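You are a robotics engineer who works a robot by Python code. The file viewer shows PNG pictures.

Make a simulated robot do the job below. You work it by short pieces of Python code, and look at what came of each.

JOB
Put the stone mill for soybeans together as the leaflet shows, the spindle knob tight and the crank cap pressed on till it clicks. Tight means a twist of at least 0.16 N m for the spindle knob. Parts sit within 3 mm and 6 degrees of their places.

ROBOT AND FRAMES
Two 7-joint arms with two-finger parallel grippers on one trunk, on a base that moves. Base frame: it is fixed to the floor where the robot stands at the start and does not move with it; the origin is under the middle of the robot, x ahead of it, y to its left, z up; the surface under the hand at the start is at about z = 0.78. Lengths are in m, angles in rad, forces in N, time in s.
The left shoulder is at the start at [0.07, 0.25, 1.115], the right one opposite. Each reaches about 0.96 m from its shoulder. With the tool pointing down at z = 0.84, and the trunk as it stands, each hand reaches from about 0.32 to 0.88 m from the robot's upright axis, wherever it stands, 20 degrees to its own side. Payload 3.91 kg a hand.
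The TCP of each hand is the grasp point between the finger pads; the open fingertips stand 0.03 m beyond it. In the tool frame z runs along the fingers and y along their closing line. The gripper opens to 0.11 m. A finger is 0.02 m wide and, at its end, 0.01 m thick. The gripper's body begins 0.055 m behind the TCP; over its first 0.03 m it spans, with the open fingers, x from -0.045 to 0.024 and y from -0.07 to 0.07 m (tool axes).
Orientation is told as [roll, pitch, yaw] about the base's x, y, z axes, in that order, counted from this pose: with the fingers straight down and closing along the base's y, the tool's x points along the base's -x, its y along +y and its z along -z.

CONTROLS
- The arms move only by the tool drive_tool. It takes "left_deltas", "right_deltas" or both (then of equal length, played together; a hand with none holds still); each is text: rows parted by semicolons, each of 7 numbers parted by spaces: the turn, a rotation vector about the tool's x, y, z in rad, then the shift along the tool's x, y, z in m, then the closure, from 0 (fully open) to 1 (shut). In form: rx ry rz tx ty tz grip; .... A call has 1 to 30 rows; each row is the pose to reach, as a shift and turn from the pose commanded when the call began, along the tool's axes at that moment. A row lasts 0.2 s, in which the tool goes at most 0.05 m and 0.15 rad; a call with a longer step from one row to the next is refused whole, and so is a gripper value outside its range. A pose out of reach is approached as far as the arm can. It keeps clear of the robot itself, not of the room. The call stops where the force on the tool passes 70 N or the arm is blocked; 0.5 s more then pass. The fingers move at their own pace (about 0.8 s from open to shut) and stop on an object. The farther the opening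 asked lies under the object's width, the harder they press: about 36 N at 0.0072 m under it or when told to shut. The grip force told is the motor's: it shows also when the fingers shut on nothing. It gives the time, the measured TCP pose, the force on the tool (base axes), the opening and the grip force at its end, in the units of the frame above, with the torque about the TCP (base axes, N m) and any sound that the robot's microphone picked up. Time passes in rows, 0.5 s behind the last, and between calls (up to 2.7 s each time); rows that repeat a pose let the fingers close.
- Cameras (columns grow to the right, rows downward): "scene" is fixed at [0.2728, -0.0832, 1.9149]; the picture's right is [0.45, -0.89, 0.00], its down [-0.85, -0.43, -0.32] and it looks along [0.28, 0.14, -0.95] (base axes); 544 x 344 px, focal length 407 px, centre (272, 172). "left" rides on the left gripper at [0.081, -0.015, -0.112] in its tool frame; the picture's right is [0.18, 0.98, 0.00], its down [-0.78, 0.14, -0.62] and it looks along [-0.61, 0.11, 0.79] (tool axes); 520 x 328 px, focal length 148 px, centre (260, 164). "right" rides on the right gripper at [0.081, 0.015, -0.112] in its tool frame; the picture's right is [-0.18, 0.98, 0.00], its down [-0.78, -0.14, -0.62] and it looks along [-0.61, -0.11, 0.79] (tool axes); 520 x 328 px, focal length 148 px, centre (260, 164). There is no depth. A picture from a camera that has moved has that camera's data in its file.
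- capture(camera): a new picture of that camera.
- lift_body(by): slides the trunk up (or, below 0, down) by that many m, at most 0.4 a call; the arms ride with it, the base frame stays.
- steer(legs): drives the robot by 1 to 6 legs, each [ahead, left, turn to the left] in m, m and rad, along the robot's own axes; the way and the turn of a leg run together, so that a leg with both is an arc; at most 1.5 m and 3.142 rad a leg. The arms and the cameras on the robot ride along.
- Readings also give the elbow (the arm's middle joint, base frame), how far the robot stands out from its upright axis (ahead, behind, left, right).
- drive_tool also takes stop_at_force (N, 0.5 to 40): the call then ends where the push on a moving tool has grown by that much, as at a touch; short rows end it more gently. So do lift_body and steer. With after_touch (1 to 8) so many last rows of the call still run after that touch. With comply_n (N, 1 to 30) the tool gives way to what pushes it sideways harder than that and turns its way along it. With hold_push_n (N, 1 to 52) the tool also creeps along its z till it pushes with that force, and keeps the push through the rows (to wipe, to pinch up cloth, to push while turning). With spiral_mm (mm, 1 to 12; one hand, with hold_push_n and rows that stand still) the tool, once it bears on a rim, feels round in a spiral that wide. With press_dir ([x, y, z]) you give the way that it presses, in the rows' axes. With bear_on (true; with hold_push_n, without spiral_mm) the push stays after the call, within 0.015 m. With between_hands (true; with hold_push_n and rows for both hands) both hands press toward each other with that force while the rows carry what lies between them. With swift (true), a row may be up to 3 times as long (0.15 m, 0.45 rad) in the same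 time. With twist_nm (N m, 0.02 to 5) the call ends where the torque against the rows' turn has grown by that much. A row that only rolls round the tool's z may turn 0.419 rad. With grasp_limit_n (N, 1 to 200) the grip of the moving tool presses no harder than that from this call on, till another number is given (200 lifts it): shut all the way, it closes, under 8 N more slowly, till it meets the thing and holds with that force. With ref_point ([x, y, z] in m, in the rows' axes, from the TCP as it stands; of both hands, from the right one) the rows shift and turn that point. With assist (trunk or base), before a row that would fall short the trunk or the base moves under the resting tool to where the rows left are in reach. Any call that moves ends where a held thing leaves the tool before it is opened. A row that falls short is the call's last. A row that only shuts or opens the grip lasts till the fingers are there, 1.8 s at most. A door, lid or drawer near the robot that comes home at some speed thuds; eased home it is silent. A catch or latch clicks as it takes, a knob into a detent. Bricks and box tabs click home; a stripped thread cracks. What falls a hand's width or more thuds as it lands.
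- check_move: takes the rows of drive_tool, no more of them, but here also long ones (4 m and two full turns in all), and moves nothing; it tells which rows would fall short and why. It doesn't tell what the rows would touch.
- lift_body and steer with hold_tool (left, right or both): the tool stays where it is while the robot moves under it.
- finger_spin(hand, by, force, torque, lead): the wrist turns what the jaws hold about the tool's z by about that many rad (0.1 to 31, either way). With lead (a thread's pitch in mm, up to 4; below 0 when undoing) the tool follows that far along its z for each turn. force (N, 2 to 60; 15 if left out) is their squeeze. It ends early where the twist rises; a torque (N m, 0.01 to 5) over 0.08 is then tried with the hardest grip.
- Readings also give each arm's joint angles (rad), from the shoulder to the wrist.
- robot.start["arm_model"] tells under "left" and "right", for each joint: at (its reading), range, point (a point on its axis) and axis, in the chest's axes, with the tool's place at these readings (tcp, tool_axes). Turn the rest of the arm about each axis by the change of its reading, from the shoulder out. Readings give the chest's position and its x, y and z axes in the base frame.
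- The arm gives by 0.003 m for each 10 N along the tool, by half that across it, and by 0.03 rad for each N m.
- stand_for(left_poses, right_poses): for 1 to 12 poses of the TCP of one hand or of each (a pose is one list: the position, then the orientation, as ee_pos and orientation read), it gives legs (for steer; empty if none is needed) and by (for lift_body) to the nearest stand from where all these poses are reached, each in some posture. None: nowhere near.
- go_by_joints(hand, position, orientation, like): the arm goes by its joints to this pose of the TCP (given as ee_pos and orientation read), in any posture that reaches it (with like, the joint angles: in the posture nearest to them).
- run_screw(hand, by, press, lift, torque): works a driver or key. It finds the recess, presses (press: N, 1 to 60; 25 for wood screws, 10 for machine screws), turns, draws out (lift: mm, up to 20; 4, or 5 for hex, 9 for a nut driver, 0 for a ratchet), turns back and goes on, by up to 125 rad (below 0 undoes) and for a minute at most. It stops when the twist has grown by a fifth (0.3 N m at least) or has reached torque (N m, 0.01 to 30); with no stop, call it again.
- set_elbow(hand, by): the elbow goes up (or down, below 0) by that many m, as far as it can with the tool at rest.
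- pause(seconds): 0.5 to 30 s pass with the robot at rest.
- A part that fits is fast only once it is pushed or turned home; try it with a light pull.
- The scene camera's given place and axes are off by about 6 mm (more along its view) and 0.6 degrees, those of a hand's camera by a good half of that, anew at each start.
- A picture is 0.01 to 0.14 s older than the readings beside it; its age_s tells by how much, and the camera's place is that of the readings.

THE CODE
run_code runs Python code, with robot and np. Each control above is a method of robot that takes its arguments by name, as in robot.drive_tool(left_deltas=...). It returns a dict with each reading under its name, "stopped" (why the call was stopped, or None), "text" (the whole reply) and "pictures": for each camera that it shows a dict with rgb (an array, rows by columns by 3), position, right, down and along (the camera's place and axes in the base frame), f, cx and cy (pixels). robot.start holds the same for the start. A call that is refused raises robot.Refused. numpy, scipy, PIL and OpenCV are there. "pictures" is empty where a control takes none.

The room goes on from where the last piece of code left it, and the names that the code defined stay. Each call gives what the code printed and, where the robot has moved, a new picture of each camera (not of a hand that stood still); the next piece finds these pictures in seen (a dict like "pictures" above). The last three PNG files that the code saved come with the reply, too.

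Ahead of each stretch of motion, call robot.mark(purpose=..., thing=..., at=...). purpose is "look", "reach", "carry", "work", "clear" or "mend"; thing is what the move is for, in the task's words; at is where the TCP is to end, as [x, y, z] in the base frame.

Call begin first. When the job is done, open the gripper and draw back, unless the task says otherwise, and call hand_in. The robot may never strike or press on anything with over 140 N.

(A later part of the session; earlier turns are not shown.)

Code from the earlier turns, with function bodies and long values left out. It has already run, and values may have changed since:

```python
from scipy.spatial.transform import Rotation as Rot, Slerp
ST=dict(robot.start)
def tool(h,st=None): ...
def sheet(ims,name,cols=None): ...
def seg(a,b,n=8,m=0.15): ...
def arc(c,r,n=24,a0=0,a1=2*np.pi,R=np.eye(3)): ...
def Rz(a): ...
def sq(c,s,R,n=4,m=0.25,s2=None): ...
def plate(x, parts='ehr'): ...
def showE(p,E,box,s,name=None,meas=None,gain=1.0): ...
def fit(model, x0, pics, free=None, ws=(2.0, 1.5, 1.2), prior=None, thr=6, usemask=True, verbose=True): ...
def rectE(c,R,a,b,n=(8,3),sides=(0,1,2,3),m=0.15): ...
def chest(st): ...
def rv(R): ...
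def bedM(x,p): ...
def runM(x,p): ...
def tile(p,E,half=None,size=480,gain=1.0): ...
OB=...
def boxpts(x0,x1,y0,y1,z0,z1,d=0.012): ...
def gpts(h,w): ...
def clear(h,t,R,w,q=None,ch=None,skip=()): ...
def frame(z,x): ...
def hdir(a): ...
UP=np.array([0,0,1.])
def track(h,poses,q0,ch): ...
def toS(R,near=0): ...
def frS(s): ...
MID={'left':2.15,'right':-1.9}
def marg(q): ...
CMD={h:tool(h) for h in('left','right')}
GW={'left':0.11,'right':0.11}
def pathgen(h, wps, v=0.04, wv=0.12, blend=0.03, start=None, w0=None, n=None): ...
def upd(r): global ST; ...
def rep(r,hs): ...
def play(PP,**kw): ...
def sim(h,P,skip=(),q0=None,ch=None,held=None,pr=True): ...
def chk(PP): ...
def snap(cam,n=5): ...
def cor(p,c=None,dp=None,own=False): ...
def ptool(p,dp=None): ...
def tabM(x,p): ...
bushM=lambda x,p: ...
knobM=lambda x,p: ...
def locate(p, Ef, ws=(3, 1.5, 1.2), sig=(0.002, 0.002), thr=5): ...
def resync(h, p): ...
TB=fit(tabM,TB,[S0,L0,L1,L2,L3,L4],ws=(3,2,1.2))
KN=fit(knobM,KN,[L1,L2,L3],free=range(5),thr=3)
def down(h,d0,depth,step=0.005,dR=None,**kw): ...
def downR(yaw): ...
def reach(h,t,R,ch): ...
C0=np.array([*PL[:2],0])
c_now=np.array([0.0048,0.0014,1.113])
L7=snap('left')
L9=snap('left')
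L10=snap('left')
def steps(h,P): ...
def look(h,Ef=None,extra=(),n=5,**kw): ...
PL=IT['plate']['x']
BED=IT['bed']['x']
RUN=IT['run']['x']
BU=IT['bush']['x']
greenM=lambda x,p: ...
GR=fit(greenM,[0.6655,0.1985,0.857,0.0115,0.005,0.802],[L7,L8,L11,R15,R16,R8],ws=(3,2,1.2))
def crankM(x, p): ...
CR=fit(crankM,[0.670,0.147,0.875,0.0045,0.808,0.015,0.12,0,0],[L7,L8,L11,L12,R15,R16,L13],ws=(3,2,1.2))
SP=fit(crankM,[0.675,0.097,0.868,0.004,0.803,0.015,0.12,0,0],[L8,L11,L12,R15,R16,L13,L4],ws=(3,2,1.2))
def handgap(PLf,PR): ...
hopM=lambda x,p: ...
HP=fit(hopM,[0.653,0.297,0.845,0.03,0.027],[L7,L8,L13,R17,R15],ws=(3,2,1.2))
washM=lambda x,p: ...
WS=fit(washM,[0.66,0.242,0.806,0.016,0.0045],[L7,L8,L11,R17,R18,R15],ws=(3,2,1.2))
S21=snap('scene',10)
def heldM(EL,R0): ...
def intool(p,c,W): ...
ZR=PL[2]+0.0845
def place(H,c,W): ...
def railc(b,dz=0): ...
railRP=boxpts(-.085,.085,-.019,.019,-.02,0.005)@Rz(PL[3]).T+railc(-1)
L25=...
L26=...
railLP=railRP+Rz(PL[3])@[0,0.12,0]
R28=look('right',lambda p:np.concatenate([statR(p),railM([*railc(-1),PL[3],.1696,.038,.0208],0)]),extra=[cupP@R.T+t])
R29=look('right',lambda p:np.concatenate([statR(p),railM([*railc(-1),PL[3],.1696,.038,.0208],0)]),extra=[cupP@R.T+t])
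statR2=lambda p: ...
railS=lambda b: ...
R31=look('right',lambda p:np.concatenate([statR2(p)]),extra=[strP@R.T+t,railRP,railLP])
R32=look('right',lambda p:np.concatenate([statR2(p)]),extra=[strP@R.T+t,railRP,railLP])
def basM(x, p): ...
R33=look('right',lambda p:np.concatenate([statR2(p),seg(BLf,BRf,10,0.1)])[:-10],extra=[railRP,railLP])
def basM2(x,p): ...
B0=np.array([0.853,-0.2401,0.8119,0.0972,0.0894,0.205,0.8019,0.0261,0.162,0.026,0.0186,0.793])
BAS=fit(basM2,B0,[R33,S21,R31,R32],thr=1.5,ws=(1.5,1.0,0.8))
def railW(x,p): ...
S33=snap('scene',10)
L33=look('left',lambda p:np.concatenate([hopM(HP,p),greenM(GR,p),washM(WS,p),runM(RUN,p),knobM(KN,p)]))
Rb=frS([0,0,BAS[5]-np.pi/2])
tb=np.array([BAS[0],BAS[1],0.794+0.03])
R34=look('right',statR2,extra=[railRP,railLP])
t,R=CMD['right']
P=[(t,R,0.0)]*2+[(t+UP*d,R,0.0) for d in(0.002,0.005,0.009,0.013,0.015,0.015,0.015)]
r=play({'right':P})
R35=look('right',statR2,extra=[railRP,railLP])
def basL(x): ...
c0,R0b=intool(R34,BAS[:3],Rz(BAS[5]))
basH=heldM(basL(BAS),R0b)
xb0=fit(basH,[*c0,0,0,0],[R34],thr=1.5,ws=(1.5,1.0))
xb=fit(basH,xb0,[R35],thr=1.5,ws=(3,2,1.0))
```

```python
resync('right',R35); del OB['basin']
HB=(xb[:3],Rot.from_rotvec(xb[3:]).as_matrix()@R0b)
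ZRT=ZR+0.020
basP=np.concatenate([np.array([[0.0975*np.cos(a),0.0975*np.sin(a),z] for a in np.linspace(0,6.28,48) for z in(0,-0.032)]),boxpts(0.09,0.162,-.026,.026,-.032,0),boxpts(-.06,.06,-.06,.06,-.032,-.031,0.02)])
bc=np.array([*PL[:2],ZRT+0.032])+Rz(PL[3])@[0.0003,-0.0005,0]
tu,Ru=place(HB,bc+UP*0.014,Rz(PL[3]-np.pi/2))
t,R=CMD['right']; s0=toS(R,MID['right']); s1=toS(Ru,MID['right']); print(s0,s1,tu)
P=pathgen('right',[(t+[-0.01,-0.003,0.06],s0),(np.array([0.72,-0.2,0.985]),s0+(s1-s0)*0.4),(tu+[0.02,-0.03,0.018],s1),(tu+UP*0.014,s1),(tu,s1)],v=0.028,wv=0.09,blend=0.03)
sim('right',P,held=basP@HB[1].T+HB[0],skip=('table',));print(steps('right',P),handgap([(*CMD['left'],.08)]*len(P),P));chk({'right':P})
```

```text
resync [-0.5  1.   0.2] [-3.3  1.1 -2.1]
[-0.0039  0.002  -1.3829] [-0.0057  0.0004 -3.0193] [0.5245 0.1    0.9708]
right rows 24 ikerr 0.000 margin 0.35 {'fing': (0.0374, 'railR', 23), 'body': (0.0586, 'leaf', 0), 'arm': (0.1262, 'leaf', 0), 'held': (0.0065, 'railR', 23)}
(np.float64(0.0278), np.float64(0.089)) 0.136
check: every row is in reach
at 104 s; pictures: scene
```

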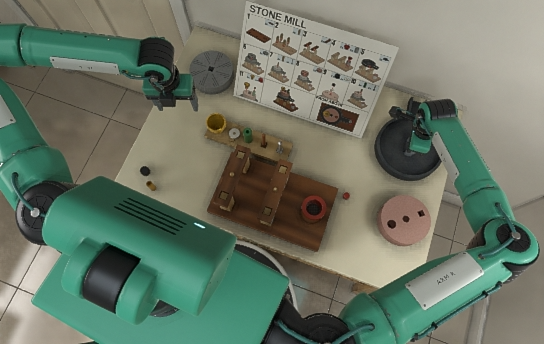

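```python
r=play({'right':P})
t,R=CMD['right']; basW=(basP@HB[1].T+HB[0])@R.T+t
statT=lambda p:np.concatenate([plate(PL)[88:],hopM(HP,p),greenM(GR,p),washM(WS,p),bushM(BU,p),knobM(KN,p),crankM(CR,p),crankM(SP,p),runM(RUN,p),bedM(BED,p)])
R36=look('right',statT,extra=[basW,railRP,railLP])
xb1=fit(basH,xb,[R36],thr=1.5,ws=(2,1.0),usemask=False); HB=(xb1[:3],Rot.from_rotvec(xb1[3:]).as_matrix()@R0b)
t,R=ptool(R36); W=Rz(PL[3]-np.pi/2).T@R@HB[1]; print('centre',np.round(Rz(PL[3]).T@(t+R@HB[0]-bc)*1e3,1),'rot',rv(W))
S36=snap('scene',10); L36=look('left',lambda p:np.concatenate([hopM(HP,p),greenM(GR,p),washM(WS,p),knobM(KN,p)]))
showE(R36,np.concatenate([basH(xb1,R36),statT(R36),railS(1),railS(-1)]),(0,0,520,240),3,'a.png',gain=1.4)
showE(S36,np.concatenate([basH(xb1,R36),railS(1),railS(-1)]),(190,120,350,250),8,'b.png',gain=1.5)
```

```text
t 109.7 stopped: None
  right [0.5223 0.0977 0.9693] [-0.001  0.005 -3.011] dev mm [-2.2 -2.3 -1.5] mrad [ 7. -5.  8.] F [0.0, 0.6, -15.1] T [0.18, 0.04, -0.01] w 0.0297 35.7 q [1.492, 0.243, -1.695, 2.159, -1.723, 1.497, 1.798]
  | right joints allow a turn about the tool's z of: [1.222, -4.712]
dp [1.7 0.5 1.2 1.4 1.3 0.8] n 151 med 0.18
right vis-cmd [-1.  -2.6 -1. ] [ 8.4 -4.9 10.7]
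n [124] med px 0.154 x [0.0004 0.0003 0.0132 0.0123 0.0019 0.0043]
centre [-1.2 -2.4 12.8] rot [0.0072 0.0135 0.0078]
dp [-0.3  1.8 -0.5  0.5  1.   1.6] n 127 med 0.11
left vis-cmd [ 1.1  0.3 -1.3] [-3.  -1.3 -1.9]
at 110 s; pictures: scene, right, a.png, b.png
```

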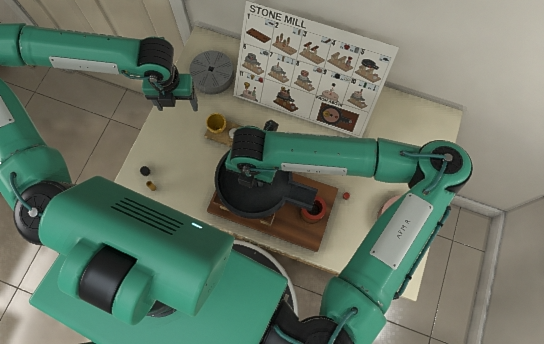

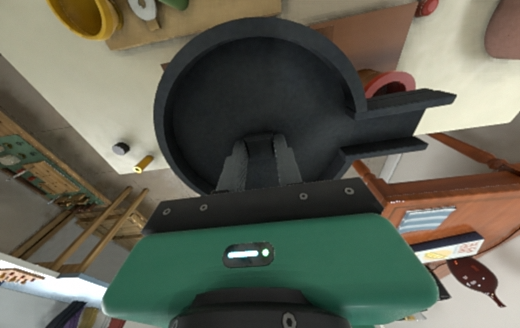

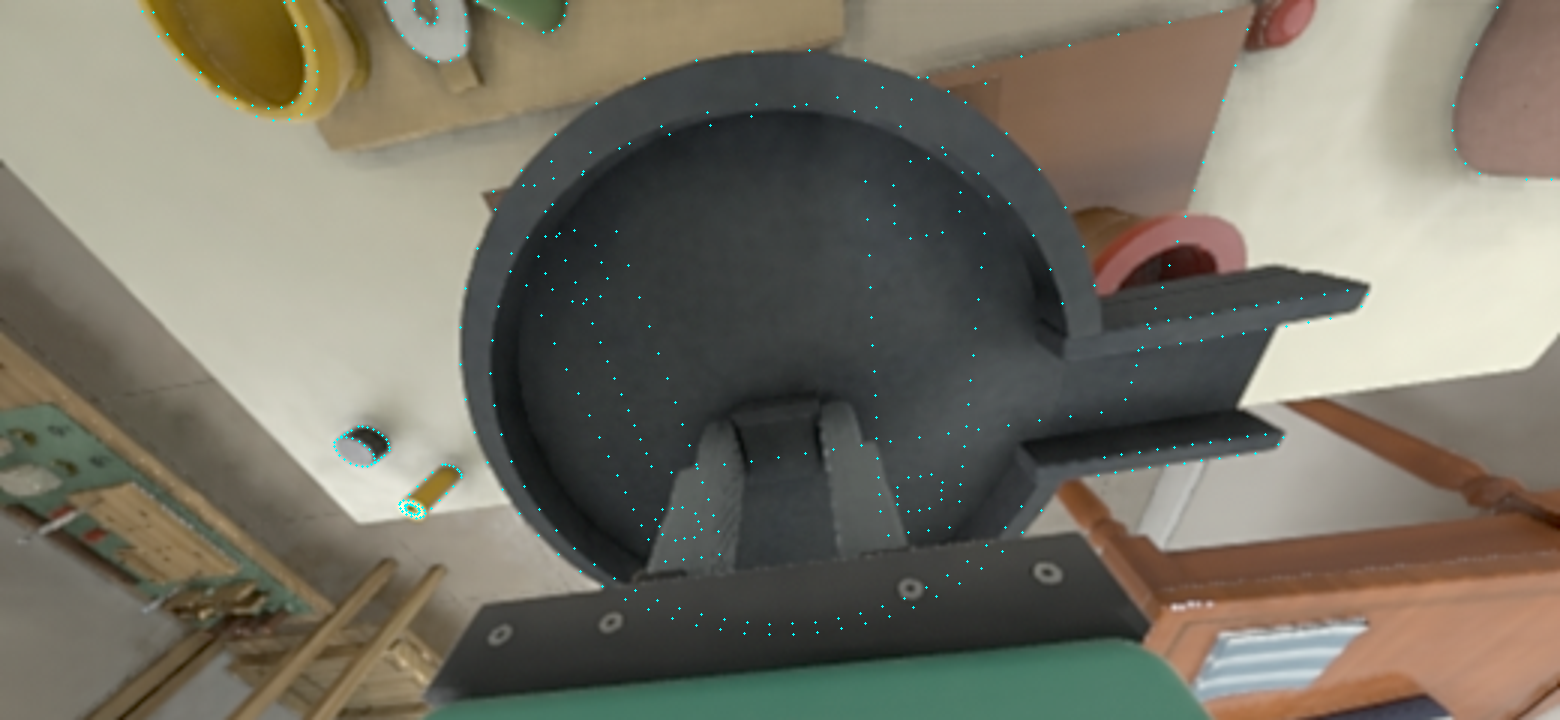

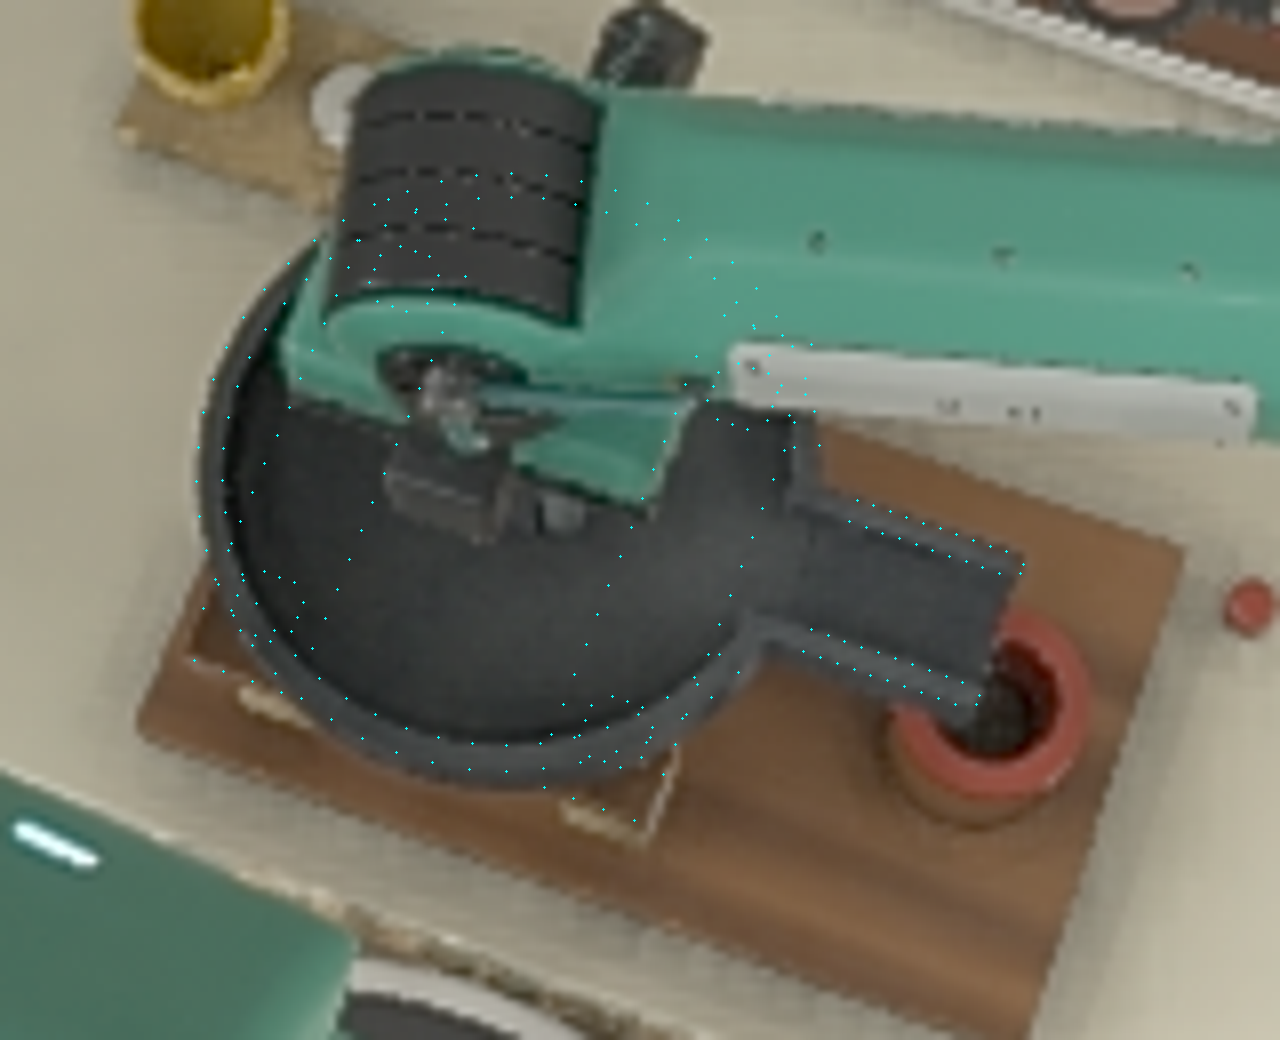

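```python
resync('right',R36)
def settle(h,H,c,W,extra=0.005,step=0.003,first=0.002,**kw):
    # go over the goal, then straight down to it and a little beyond
    tg,Rg=place(H,c,W); t,R=CMD[h]; hgt=t[2]-tg[2]; n=int(np.ceil((hgt-first+extra)/step))
    P=[(np.array([tg[0],tg[1],t[2]-first]),Rg,GW[h])]+[(np.array([tg[0],tg[1],t[2]-first-(hgt-first+extra)*(i+1)/n]),Rg,GW[h]) for i in range(n)]
    r=play({h:P},**kw); print('left to go mm',np.round((tool(h)[0]-tg)*1e3,1)); return r
robot.mark(purpose='work',thing='basin onto the rails',at=[float(a) for a in place(HB,bc,Rz(PL[3]-np.pi/2))[0]])
r=settle('right',HB,bc,Rz(PL[3]-np.pi/2),extra=0.006,stop_at_force=9)
t,R=CMD['right']; basW=(basP@HB[1].T+HB[0])@R.T+t
R37=look('right',statT,extra=[basW,railRP,railLP])
xb1=fit(basH,xb1,[R37],thr=1.5,ws=(2,1.0),usemask=False); HB=(xb1[:3],Rot.from_rotvec(xb1[3:]).as_matrix()@R0b)
t,R=ptool(R37); W=Rz(PL[3]-np.pi/2).T@R@HB[1]; print('centre',np.round(Rz(PL[3]).T@(t+R@HB[0]-bc)*1e3,1),'rot',rv(W))
```

```text
resync [-1.  -2.6 -1. ] [ 8.4 -4.9 10.7]
t 111.6 stopped: stopped in row 7 (right hand): the force on the tool changed by as much as was asked; the commanded pose now lies on the row's line, as far along as the tool got
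  right [0.5221 0.1012 0.9581] [ 0.019 -0.003 -3.022] dev mm [-2.3  1.   7.1] mrad [-8. -0. -6.] F [0.7, -0.7, -11.5] T [0.33, -0.12, -0.07] w 0.0297 35.5 q [1.477, 0.222, -1.714, 2.136, -1.735, 1.501, 1.812]
  | right joints allow a turn about the tool's z of: [1.222, -4.712]
  | stopped in row 7 (right hand): the force on the tool changed by as much as was asked; the commanded pose now lies on the row's line, as far along as the tool got
left to go mm [-2.3  1.   1.1]
dp [ 1.4  1.5  0.8  2.1  1.  -1.4] n 154 med 0.19
right vis-cmd [1.5 0.4 0.2] [ 2.9 -0.7 -0.9]
n [121] med px 0.171 x [0.0004 0.0004 0.0133 0.0186 0.0061 0.005 ]
centre [-0.7  1.4  1.1] rot [ 0.0046  0.0014 -0.0071]
at 112 s; pictures: scene, right
```

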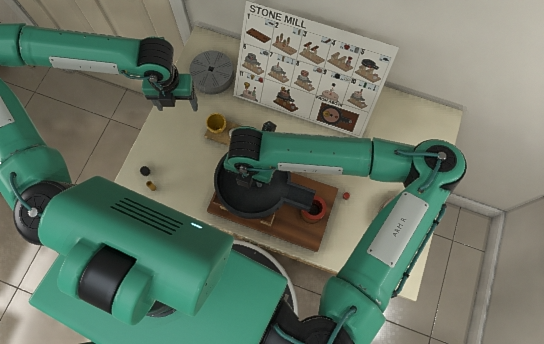

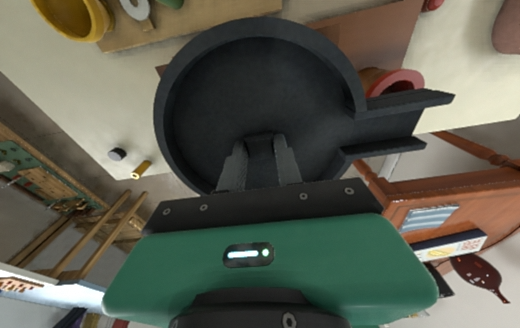

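```python
resync('right',R37)
t,R=CMD['right']
r=play({'right':[(t-UP*0.002,R,0.0),(t-UP*0.004,R,0.0),(t-UP*0.004,R,0.0)]})
basW=(basP@HB[1].T+HB[0])@R.T+t
R38=look('right',statT,extra=[basW,railRP,railLP])
xb1=fit(basH,xb1,[R38],thr=1.5,ws=(2,1.0),usemask=False); HB=(xb1[:3],Rot.from_rotvec(xb1[3:]).as_matrix()@R0b)
t,R=ptool(R38); W=Rz(PL[3]-np.pi/2).T@R@HB[1]; print('centre',np.round(Rz(PL[3]).T@(t+R@HB[0]-bc)*1e3,1),'rot',rv(W))
BC=(t+R@HB[0],R@HB[1])
```

```text
resync [1.5 0.4 0.2] [ 2.9 -0.7 -0.9]
t 112.3 stopped: None
  right [0.5223 0.1008 0.9578] [ 0.015 -0.001 -3.023] dev mm [-1.3 -0.8  3.5] mrad [ 1. -1. -0.] F [-2.5, -1.2, -1.6] T [0.45, -0.06, -0.03] w 0.0297 35.9 q [1.475, 0.225, -1.714, 2.135, -1.737, 1.497, 1.805]
  | right joints allow a turn about the tool's z of: [1.222, -4.712]
dp [1.2 0.9 1.  1.3 0.3 0. ] n 152 med 0.18
right vis-cmd [-0.  -0.6  3.6] [ 4.1 -1.   0.7]
n [122] med px 0.138 x [0.0004 0.0004 0.0133 0.0193 0.0021 0.0055]
centre [-0.7  0.9  0.7] rot [ 0.002   0.0062 -0.0069]
at 112 s; pictures: scene
```

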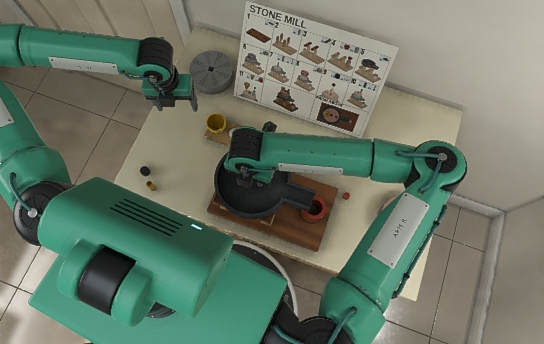

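```python
OB['basin']=('c',BC[0][:2],0.0975,0.912,0.927); 
for k,a in enumerate(np.linspace(0,2*np.pi,24,endpoint=False)): OB['rim%d'%k]=('b',BC[0]+hdir(a)*0.0935-UP*0.016,Rz(a),[0.008,0.026,0.032])
OB['spout']=('b',BC[0]+hdir(PL[3]-np.pi/2)*0.128-UP*0.016,Rz(PL[3]-np.pi/2),[0.068,0.052,0.032])
bedHole=lambda x,p:sq([x[0],x[1],BED[2]],x[3],Rz(x[2]),6,.2)
for p in(L7,L9,L10): fit(bedHole,[*BED[:2],0.17,0.016],[p],ws=(1.5,1),usemask=False)
def side(h,c,az,lam,camin,w,gap=0.0,Rs=0.068):
    o=hdir(az if h=='left' else az+np.pi); R=frame(-o*np.sin(lam)-UP*np.cos(lam),-o if camin else o)
    corner=np.array([0.01 if camin else -0.01,0,0.03])
    return np.asarray(c)+o*(np.sqrt(Rs**2-(w/2)**2)+gap)-R@corner,R
chn=chest(ST); print(chn[0])
cb=np.array([*BED[:2],0.809])
for az in(0.7,0.85,1.0):
  for lam in(0.35,0.45):
    for h,camin in(('left',0),('right',1)):
        t,R=side(h,cb,az,lam,camin,0.06,0.008); P=pathgen(h,[(t+UP*0.12,R,0.06),(t,R,0.06)]); qs,es=track(h,[(a,b) for a,b,_ in P[::2]+P[-1:]],ST[h+'_joint angles'],chn)
        print(az,lam,h,'e %.3f'%es[-1],marg(qs[-1]),np.round(qs[-1],2),clear(h,t,R,0.06,qs[-1],chn,skip=('bed',)))
```

```text
n [24] med px 0.084 x [0.8149 0.4089 0.1789 0.0159]
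n [24] med px 0.066 x [0.8148 0.4087 0.1704 0.0159]
n [24] med px 0.084 x [0.8142 0.4088 0.1642 0.0163]
[0.17   0.071  1.2244]
0.7 0.35 left e 0.000 0.51 [ 1.32  0.51 -1.74  0.54 -1.2   1.5   0.68] {'fing': (0.0221, 'table'), 'body': (-0.0322, 'wall'), 'arm': (-0.0068, 'wall')}
0.7 0.35 right e 0.000 0.08 [ 1.25 -0.33 -1.75  0.94 -2.01  1.06  0.7 ] {'fing': (0.018, 'leaf'), 'body': (0.0287, 'hopper'), 'arm': (0.063, 'rim2')}
0.7 0.45 left e 0.001 0.07 [ 1.27  0.31 -1.68  0.1  -1.2   1.67  0.46] {'fing': (0.0203, 'table'), 'body': (-0.0417, 'wall'), 'arm': (-0.024, 'wall')}
0.7 0.45 right e 0.000 0.12 [ 1.26 -0.28 -1.8   1.03 -2.1   0.97  0.82] {'fing': (0.0175, 'leaf'), 'body': (0.0186, 'hopper'), 'arm': (0.0538, 'rim2')}
0.85 0.35 left e 0.000 0.56 [ 1.32  0.59 -1.73  0.66 -1.18  1.45  0.85] {'fing': (0.0221, 'table'), 'body': (-0.0107, 'wall'), 'arm': (0.007, 'wall')}
0.85 0.35 right e 0.000 0.11 [ 1.25 -0.29 -1.74  0.94 -1.95  1.02  0.5 ] {'fing': (0.0056, 'leaf'), 'body': (0.026, 'hopper'), 'arm': (0.0652, 'rim1')}
0.85 0.45 left e 0.000 0.4 [ 1.29  0.5  -1.73  0.43 -1.1   1.56  0.72] {'fing': (0.0203, 'table'), 'body': (-0.0191, 'wall'), 'arm': (-0.0074, 'wall')}
0.85 0.45 right e 0.000 0.16 [ 1.26 -0.24 -1.78  1.04 -2.03  0.92  0.61] {'fing': (0.0047, 'leaf'), 'body': (0.0159, 'hopper'), 'arm': (0.0554, 'rim2')}
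1.0 0.35 left e 0.000 0.62 [ 1.31  0.67 -1.71  0.77 -1.18  1.39  1.01] {'fing': (0.0221, 'table'), 'body': (0.0151, 'wall'), 'arm': (0.0234, 'wall')}
1.0 0.35 right e 0.000 0.13 [ 1.25 -0.27 -1.73  0.92 -1.88  1.    0.28] {'fing': (-0.0028, 'leaf'), 'body': (0.0242, 'hopper'), 'arm': (0.0681, 'rim1')}
1.0 0.45 left e 0.000 0.53 [ 1.29  0.61 -1.71  0.61 -1.08  1.48  0.91] {'fing': (0.0203, 'table'), 'body': (0.0079, 'wall'), 'arm': (0.0123, 'wall')}
1.0 0.45 right e 0.000 0.19 [ 1.25 -0.22 -1.75  1.01 -1.94  0.89  0.36] {'fing': (-0.0037, 'leaf'), 'body': (0.0149, 'hopper'), 'arm': (0.0597, 'rim1')}
at 112 s; pictures: none, as the robot has not moved
```

```python
BED[4]=0.171
AZ=0.9;WB=0.046;LAM={'left':0.2,'right':0.38};CIN={'left':0,'right':1}
cb=np.array([*BED[:2],0.8095])
G={h:side(h,cb,AZ,LAM[h],CIN[h],WB,0.006) for h in LAM}
t,R=CMD['right']; t=t+UP*0.0035; CMDR=(t,R)
n=19
PR=[(t-UP*0.002,R,0.046)]+pathgen('right',[(t+UP*0.06,R,WB),(np.array([0.68,0.27,1.0]),G['right'][1],WB),(G['right'][0]+UP*0.08,G['right'][1],WB),(G['right'][0]+UP*0.03,G['right'][1],WB)],w0=WB,n=n-1,start=(t,R))
PLf=pathgen('left',[(np.array([0.78,0.48,0.98]),G['left'][1],WB),(G['left'][0]+UP*0.08,G['left'][1],WB),(G['left'][0]+UP*0.03,G['left'][1],WB)],n=n)
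ql=sim('left',PLf);qr=sim('right',PR,skip=('basin',));print(steps('left',PLf),steps('right',PR),handgap(PLf,PR));chk({'left':PLf+[(*G['left'],WB)],'right':PR+[(*G['right'],WB)]})
for h,q in(('left',ql),('right',qr)): sim(h,[(*G[h],WB)],q0=q[-1],skip=('bed','table'))
cp=np.array([*BC[0][:2],0.927+0.03])
KP2=[(h,'bedput',*side(h,cp+UP*dz,AZ-0.055,LAM[h],CIN[h],WB)) for h in LAM for dz in(0,0.05)]
for azr in(2.2,):
    KP2+=[(h,'run',*side(h,[*RUN[:2],0.812],azr,0.55,1,WB)) for h in LAM]+[(h,'runput',*side(h,cp+UP*0.12,azr-0.69,0.55,1,WB)) for h in LAM]
KP2+=[('left','bush',np.array([.408,.376,.84]),downR(1.5)),('left','knob',np.array([.44,.42,.815]),downR(1.5)),('left','hop',np.array([.653,.296,.86]),downR(1.7)),
('left','top',C0+[0,0,1.1],downR(1.5)),('right','top',C0+[0,0,1.14],downR(-1.5)),('right','spin',np.array([.676,.098,.87]),downR(-1.45)),('right','cap',np.array([.643,-.137,.815]),downR(-1.45))]
for bx,by,hd,dz in [(0.06,-0.03,0,.2),(0.04,-0.05,0,.2),(0.06,-0.05,0,.15),(0.08,-0.05,0,.2),(0.06,-0.1,0,.2),(0.06,0.0,-0.15,.2),(0.06,-0.03,0,.25)]:
    ch=(c_now+[bx,by,dz],Rz(hd)); print((bx,by,hd,dz),end=' ')
    for h,nm,t,R in KP2:
        e,m,q=reach(h,t,R,ch); print(h[0]+nm,('%.2f'%m if e<1e-3 else 'X%.3f'%e),end=' | ')
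    print()
```

```text
left rows 19 ikerr 0.000 margin 0.28 {'fing': (0.0203, 'bed', 18), 'body': (0.0111, 'wall', 16), 'arm': (0.0293, 'wall', 16)}
right rows 19 ikerr 0.000 margin 0.15 {'fing': (0.0092, 'railL', 0), 'body': (0.051, 'leaf', 18), 'arm': (0.0888, 'rim1', 18)}
(np.float64(0.0212), np.float64(0.047)) (np.float64(0.0312), np.float64(0.094)) 0.087
check: every row is in reach
left rows 1 ikerr 0.000 margin 0.68 {'fing': (0.0719, 'wall', 0), 'body': (0.0111, 'wall', 0), 'arm': (0.0302, 'wall', 0)}
right rows 1 ikerr 0.000 margin 0.14 {'fing': (0.0078, 'leaf', 0), 'body': (0.0221, 'hopper', 0), 'arm': (0.0642, 'rim1', 0)}
(0.06, -0.03, 0, 0.2) lbedput 0.66 | lbedput 0.62 | rbedput 0.43 | rbedput 0.38 | lrun 0.39 | rrun 0.64 | lrunput 0.40 | rrunput 0.45 | lbush 0.44 | lknob 0.61 | lhop 0.79 | ltop 0.39 | rtop 0.43 | rspin 0.27 | rcap 0.74 | 
(0.04, -0.05, 0, 0.2) lbedput 0.72 | lbedput 0.68 | rbedput 0.51 | rbedput 0.46 | lrun 0.42 | rrun 0.62 | lrunput 0.47 | rrunput 0.54 | lbush 0.50 | lknob 0.68 | lhop 0.80 | ltop 0.44 | rtop 0.38 | rspin 0.17 | rcap 0.75 | 
(0.06, -0.05, 0, 0.15) lbedput 0.61 | lbedput 0.59 | rbedput 0.42 | rbedput 0.39 | lrun 0.43 | rrun 0.64 | lrunput 0.40 | rrunput 0.47 | lbush 0.37 | lknob 0.54 | lhop 0.80 | ltop 0.38 | rtop 0.38 | rspin 0.25 | rcap 0.75 | 
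(0.08, -0.05, 0, 0.2) lbedput 0.59 | lbedput 0.55 | rbedput 0.42 | rbedput 0.38 | lrun 0.42 | rrun 0.70 | lrunput 0.35 | rrunput 0.43 | lbush 0.42 | lknob 0.60 | lhop 0.79 | ltop 0.32 | rtop 0.37 | rspin 0.25 | rcap 0.73 | 
(0.06, -0.1, 0, 0.2) lbedput 0.66 | lbedput 0.62 | rbedput 0.52 | rbedput 0.51 | lrun 0.44 | rrun 0.71 | lrunput 0.45 | rrunput 0.57 | lbush 0.53 | lknob 0.72 | lhop 0.80 | ltop 0.35 | rtop 0.25 | rspin 0.04 | rcap 0.67 | 
(0.06, 0.0, -0.15, 0.2) lbedput 0.55 | lbedput 0.50 | rbedput 0.47 | rbedput 0.42 | lrun 0.44 | rrun 0.39 | lrunput 0.28 | rrunput 0.53 | lbush 0.35 | lknob 0.51 | lhop 0.78 | ltop 0.31 | rtop 0.33 | rspin 0.13 | rcap 0.68 | 
(0.06, -0.03, 0, 0.25) lbedput 0.71 | lbedput 0.66 | rbedput 0.49 | rbedput 0.43 | lrun 0.36 | rrun 0.58 | lrunput 0.43 | rrunput 0.48 | lbush 0.55 | lknob 0.72 | lhop 0.78 | ltop 0.41 | rtop 0.43 | rspin 0.22 | rcap 0.73 |
at 112 s; pictures: scene
```

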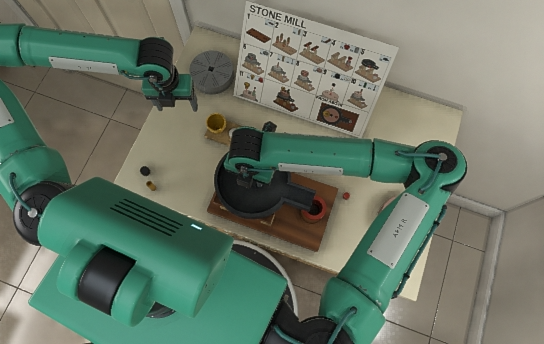

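```python
LAM['left']=0.17
G={h:side(h,cb,AZ,LAM[h],CIN[h],WB,0.006) for h in LAM}
t,R=CMD['right']; t=t+UP*0.003
PR=[(t,R,0.046)]+pathgen('right',[(t+UP*0.06,R,WB),(np.array([0.68,0.27,1.0]),G['right'][1],WB),(G['right'][0]+UP*0.08,G['right'][1],WB),(G['right'][0]+UP*0.03,G['right'][1],WB)],w0=WB,n=n-1,start=(t,R))
PLf=pathgen('left',[(np.array([0.78,0.48,0.98]),G['left'][1],WB),(G['left'][0]+UP*0.08,G['left'][1],WB),(G['left'][0]+UP*0.03,G['left'][1],WB)],n=n)
robot.mark(purpose='reach',thing='bed stone (lower millstone), with both hands',at=[float(a) for a in G['right'][0]])
r=play({'left':PLf,'right':PR})
statS=lambda p:np.concatenate([bedM(BED,p),hopM(HP,p),greenM(GR,p),washM(WS,p),bushM(BU,p),knobM(KN,p)])
def handP(h): t,R=CMD[h]; return np.concatenate(gpts(h,max(GW[h],0)))@R.T+t
def handPs(h): t,R=CMD[h]; F,B=gpts(h,max(GW[h],0)); return [F[F[:,1]>0]@R.T+t,F[F[:,1]<0]@R.T+t,B@R.T+t]
L39=look('left',statS,extra=handPs('right')); R39=look('right',statS,extra=handPs('left'))
showE(L39,statS(L39),(0,0,520,240),3,'a.png',gain=1.3);showE(R39,statS(R39),(0,0,520,240),3,'b.png',gain=1.3)
```

```text
t 117.3 stopped: None
  left [0.869  0.4749 0.8684] [ 0.009 -0.168 -2.248] dev mm [ 1.5 -0.4  1. ] mrad [-4. -8. -5.] F [-0.2, -0.2, -0.4] T [0.04, -0.01, -0.04] w 0.0462 0.0 q [1.459, 0.73, -1.871, 1.014, -1.278, 1.267, 1.114]
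  right [0.7565 0.3333 0.8596] [ 0.001  0.376 -2.243] dev mm [-2.  -4.6 -4.1] mrad [-4.  2. -2.] F [-0.5, -0.2, 0.6] T [0.04, 0.04, 0.01] w 0.0459 0.0 q [1.306, -0.236, -1.745, 1.058, -1.936, 1.014, 0.508]
  | left joints allow a turn about the tool's z of: [4.014, -1.92]
  | right joints allow a turn about the tool's z of: [2.793, -3.491]
dp [-1.8  0.6 -0.6  0.2  3.3  1.4] n 43 med 0.1
left vis-cmd [ 1.2 -0.9  0.5] [-3.9 -4.7 -4.2]
dp [-0.2  0.8  1.   1.1  4.7  1. ] n 77 med 0.18
right vis-cmd [-1.  -3.8 -3.1] [-3.4  5.6  0.3]
at 117 s; pictures: scene, right, left, a.png, b.png
```

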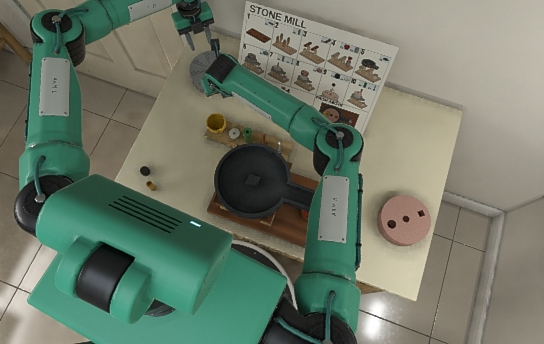

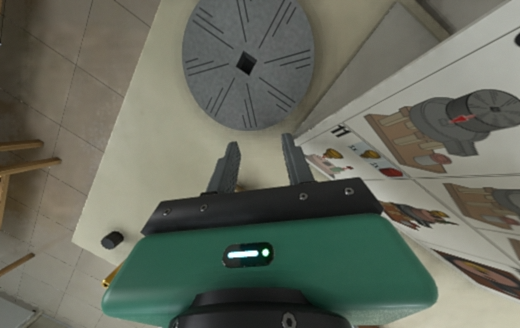

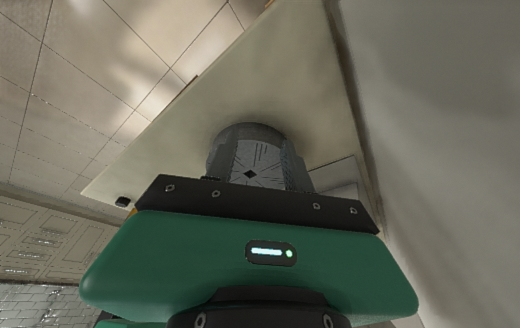

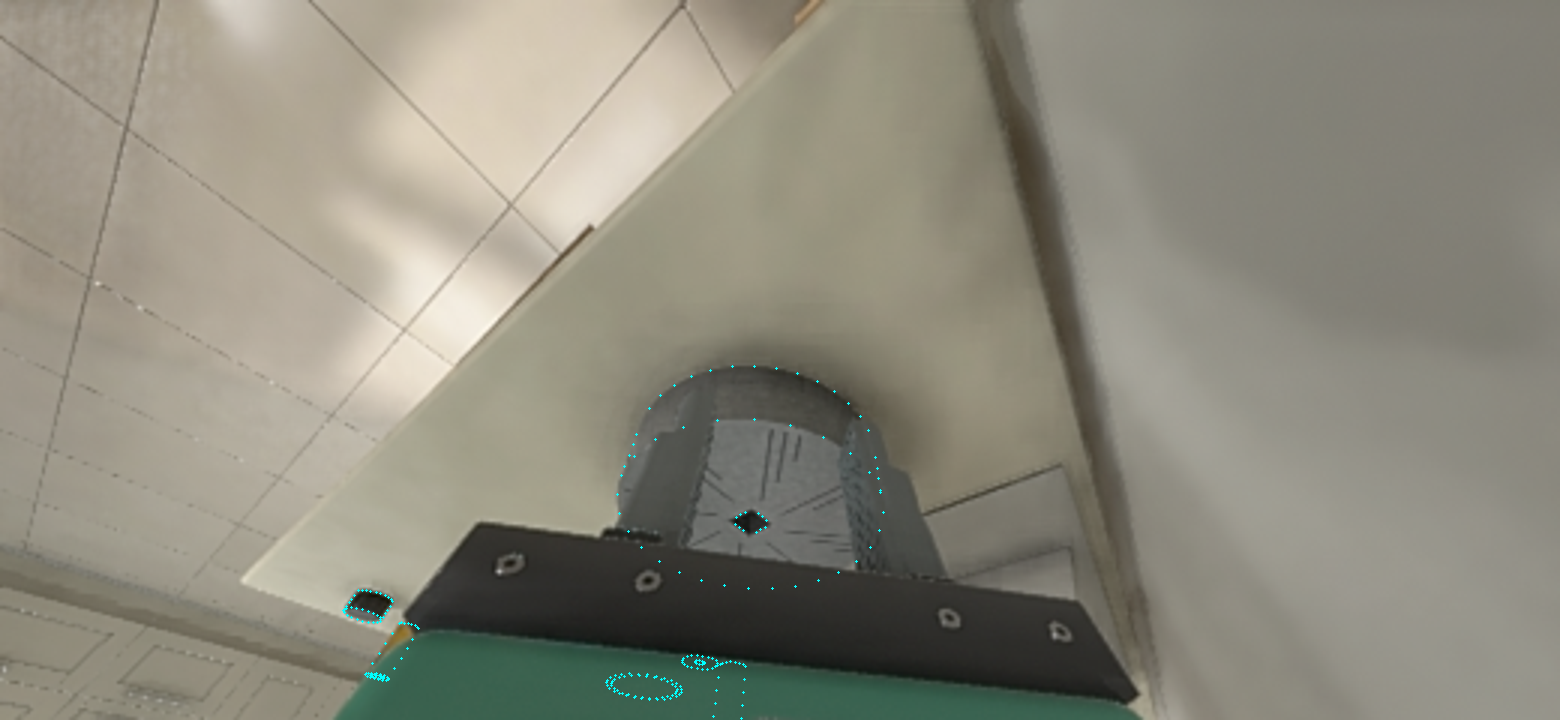

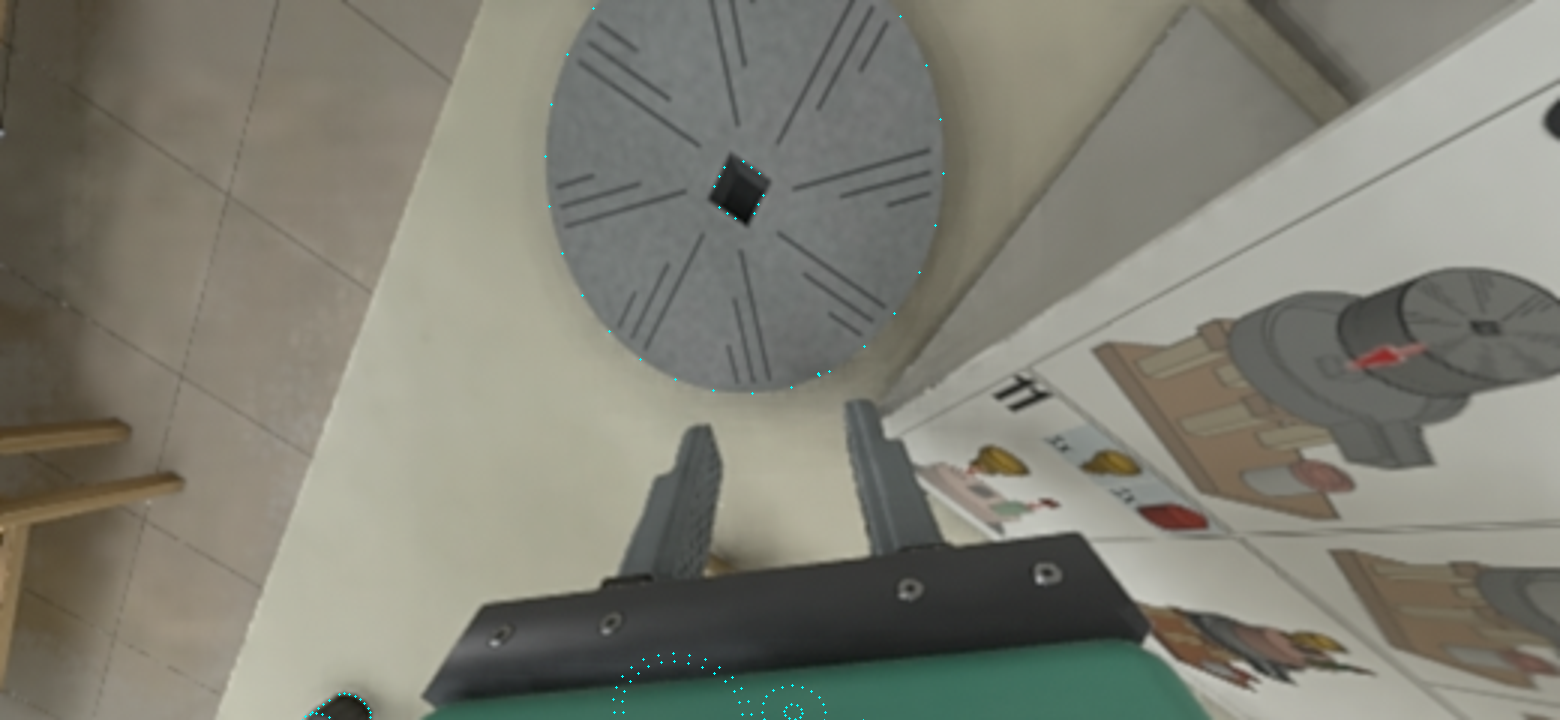

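```python
resync('left',L39);resync('right',R39)
G={h:side(h,cb,AZ,LAM[h],CIN[h],WB,0.0015) for h in LAM}
PP={h:pathgen(h,[(side(h,cb,AZ,LAM[h],CIN[h],WB,0.005)[0]+UP*0.008,G[h][1],WB),(*G[h],WB)],n=5,blend=0.01) for h in G}
for h in G: sim(h,PP[h],skip=('table',));sim(h,PP[h],skip=('table','bed'))
r=play(PP)
L40=look('left',statS,extra=handPs('right')); R40=look('right',statS,extra=handPs('left'))
for h,p in(('left',L40),('right',R40)):
    t,R=ptool(p); cx=0.01 if CIN[h] else -0.01
    for sg in(1,-1):
        k=t+R@[cx,sg*WB/2,0.03]; print(h,sg,'gap mm %.1f'%((np.linalg.norm(k[:2]-BED[:2])-0.0678)*1e3),'z %.4f'%k[2])
```

```text
resync [ 1.2 -0.9  0.5] [-3.9 -4.7 -4.2]
resync [-1.  -3.8 -3.1] [-3.4  5.6  0.3]
left rows 5 ikerr 0.000 margin 0.7 {'fing': (0.0012, 'bed', 4), 'body': (0.0136, 'wall', 0), 'arm': (0.0335, 'wall', 0)}
left rows 5 ikerr 0.000 margin 0.7 {'fing': (0.073, 'wall', 0), 'body': (0.0136, 'wall', 0), 'arm': (0.0335, 'wall', 0)}
right rows 5 ikerr 0.000 margin 0.13 {'fing': (0.0014, 'bed', 4), 'body': (0.0238, 'hopper', 4), 'arm': (0.0648, 'rim1', 4)}
right rows 5 ikerr 0.000 margin 0.13 {'fing': (0.0089, 'leaf', 4), 'body': (0.0238, 'hopper', 4), 'arm': (0.0648, 'rim1', 4)}
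t 118.8 stopped: None
  left [0.8645 0.4724 0.8378] [ 0.001 -0.166 -2.238] dev mm [-0.2  0.6  0.4] mrad [ 3. -3.  4.] F [-0.5, 0.1, -0.4] T [0.0, -0.02, 0.01] w 0.0462 0.0 q [1.412, 0.712, -1.874, 0.991, -1.285, 1.23, 1.115]
  right [0.7622 0.3421 0.8333] [ 0.007  0.38  -2.24 ] dev mm [ 0.9  0.6 -0.4] mrad [-4. -5. -1.] F [0.6, -0.1, 0.4] T [0.05, 0.0, -0.02] w 0.0459 0.0 q [1.258, -0.274, -1.763, 0.963, -1.948, 0.97, 0.471]
  | left joints allow a turn about the tool's z of: [4.014, -1.92]
  | right joints allow a turn about the tool's z of: [2.793, -3.491]
dp [-0.6  0.9  0.7 -0.3  1.7  0.2] n 22 med 0.18
left vis-cmd [0.2 0.1 1.3] [ 0.9 -0.3  3.5]
dp [-0.8  0.6  0.1 -0.1  4.   1.5] n 62 med 0.15
right vis-cmd [ 0.4  1.  -0.3] [-3.7 -1.8  0.3]
left 1 gap mm 2.0 z 0.8108
left -1 gap mm 1.7 z 0.8108
right 1 gap mm 0.6 z 0.8092
right -1 gap mm 0.7 z 0.8090
at 119 s; pictures: scene, right, left
```

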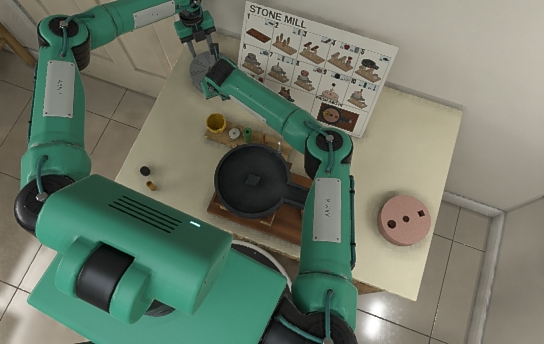

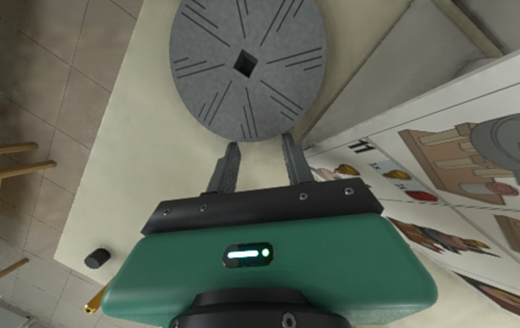

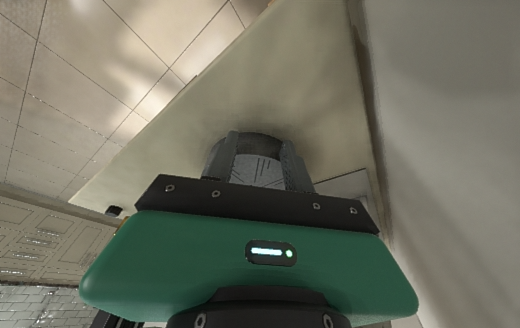

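```python
resync('left',L40);resync('right',R40)
def both(steps_,mid,F=30,**kw):
    # steps_: list of (shift of the middle, rotation vector), base axes, from the present pose
    a={}
    for h in('left','right'):
        t,R=CMD[h]; a[h+'_deltas']='; '.join(' '.join('%.5f'%v for v in [*(R.T@np.asarray(w,float)),*(R.T@np.asarray(d,float)),1-GW[h]/0.11]) for d,w in steps_)
    t,R=CMD['right']
    if F: kw.update(hold_push_n=F,between_hands=True)
    r=robot.drive_tool(**a,ref_point=[float(v) for v in R.T@(np.asarray(mid)-t)],**kw); upd(r)
    d,w=steps_[-1]; D=Rot.from_rotvec(w).as_matrix()
    for h in CMD: t,R=CMD[h]; CMD[h]=(mid+d+D@(t-mid),D@R)
    rep(r,['left','right']); print('mean',r.get('left_mean force'),r.get('right_mean force')); return r
Z3=np.zeros(3)
robot.mark(purpose='carry',thing='bed stone (lower millstone)',at=[float(a) for a in side('right',cp,AZ-0.055,LAM['right'],1,WB)[0]])
mid=np.array([*BED[:2],0.835])
r=both([(Z3,Z3)]*7+[(UP*d,Z3) for d in(0.002,0.005,0.009,0.013,0.015,0.015,0.015)],mid)
R41=snap('right');L41=snap('left')
```

```text
resync [0.2 0.1 1.3] [ 0.9 -0.3  3.5]
resync [ 0.4  1.  -0.3] [-3.7 -1.8  0.3]
t 122.1 stopped: None
  left [0.8615 0.4723 0.8513] [ 0.001 -0.13  -2.219] dev mm [-3.4  0.5 -2.4] mrad [ 30. -25.  19.] F [20.9, 22.8, -5.7] T [0.77, -0.61, 0.35] w 0.0471 2.7 q [1.449, 0.745, -1.887, 1.072, -1.33, 1.216, 1.196]
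  right [0.7637 0.3473 0.8414] [ 0.008  0.336 -2.236] dev mm [ 2.   4.8 -6.9] mrad [-35.  23.   2.] F [-20.4, -22.9, -9.1] T [-0.73, 0.58, 0.09] w 0.0472 5.6 q [1.272, -0.304, -1.749, 0.922, -1.902, 1.021, 0.428]
  | left joints allow a turn about the tool's z of: [4.189, -1.92]
  | right joints allow a turn about the tool's z of: [2.793, -3.316]
mean [20.72, 21.61, -5.91] [-20.6, -21.61, -9.3]
at 122 s; pictures: scene, right, left
```

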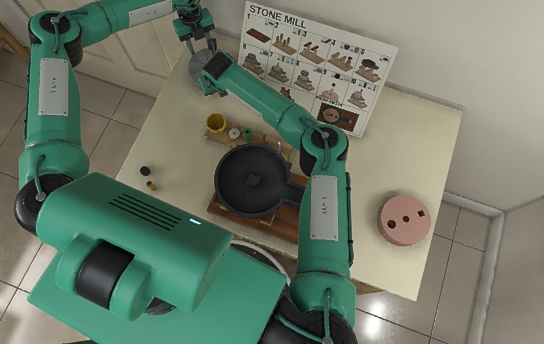

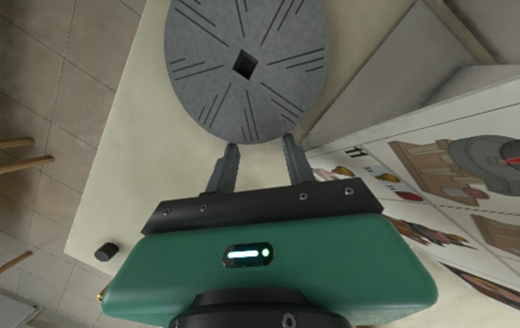

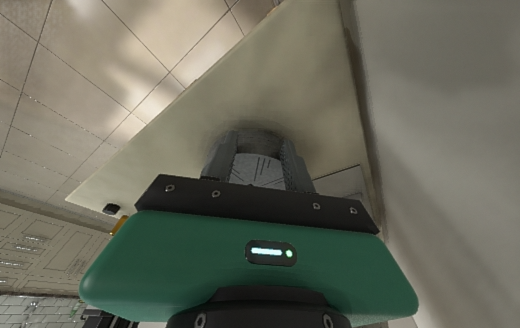

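```python
BEDL=np.concatenate([arc([0,0,0],0.0678,64),sq([0,0,0],0.0159,np.eye(3),6,.2)])
def stone(p,EL,c,W,prior=(.004,.004,.003,.04,.04,.04),ws=(4,2,1.2),**kw):
    c0,R0=intool(p,c,W); M=heldM(EL,R0); x=fit(M,[*c0,0,0,0],[p],ws=ws,prior=prior,**kw); H=(x[:3],Rot.from_rotvec(x[3:]).as_matrix()@R0); t,R=ptool(p)
    print('in world',t+R@H[0],'rot',rv(R@H[1]@W.T)); return H,M,x
H40,_,_=stone(R40,BEDL,BED[:3],Rz(BED[4]))
locate(R41,lambda p:np.concatenate([knobM(KN,p),tabM(TB,p)]))
H41,M41,x41=stone(R41,BEDL,BED[:3]+UP*0.011,Rz(BED[4]))
for h,p in(('left',L41),('right',R41)):
    t,R=ptool(p); cx=0.01 if CIN[h] else -0.01; tr_,Rr_=ptool(R41); c=tr_+Rr_@H41[0]; W=Rr_@H41[1]
    for sg in(1,-1):
        k=W.T@(t+R@[cx,sg*0.0236,0.03]-c); print(h,sg,'gap mm %.1f'%((np.linalg.norm(k[:2])-0.0678)*1e3),'below top %.4f'%k[2])
sheet([showE(R41,M41(x41,R41),(150,0,350,160),5,gain=1.2),showE(L41,M41(x41,R41),(190,100,330,200),7,gain=1.6)],'a.png')
```

```text
n [64] med px 0.072 x [ 0.0737  0.0003  0.0442  0.0036 -0.0042 -0.0032]
in world [0.8148 0.4087 0.8195] rot [-0.002   0.0043  0.0043]
dp [-0.1  0.5  2.   1.1 -0.5  1.3] n 46 med 0.13
n [56] med px 0.108 x [ 0.0733  0.0005  0.0379  0.0031  0.0533 -0.005 ]
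in world [0.8151 0.4108 0.8312] rot [ 0.0427 -0.0319  0.0061]
left 1 gap mm 0.3 below top -0.0109
left -1 gap mm -1.1 below top -0.0110
right 1 gap mm -0.7 below top -0.0099
right -1 gap mm -0.4 below top -0.0104
at 122 s; pictures: a.png
```

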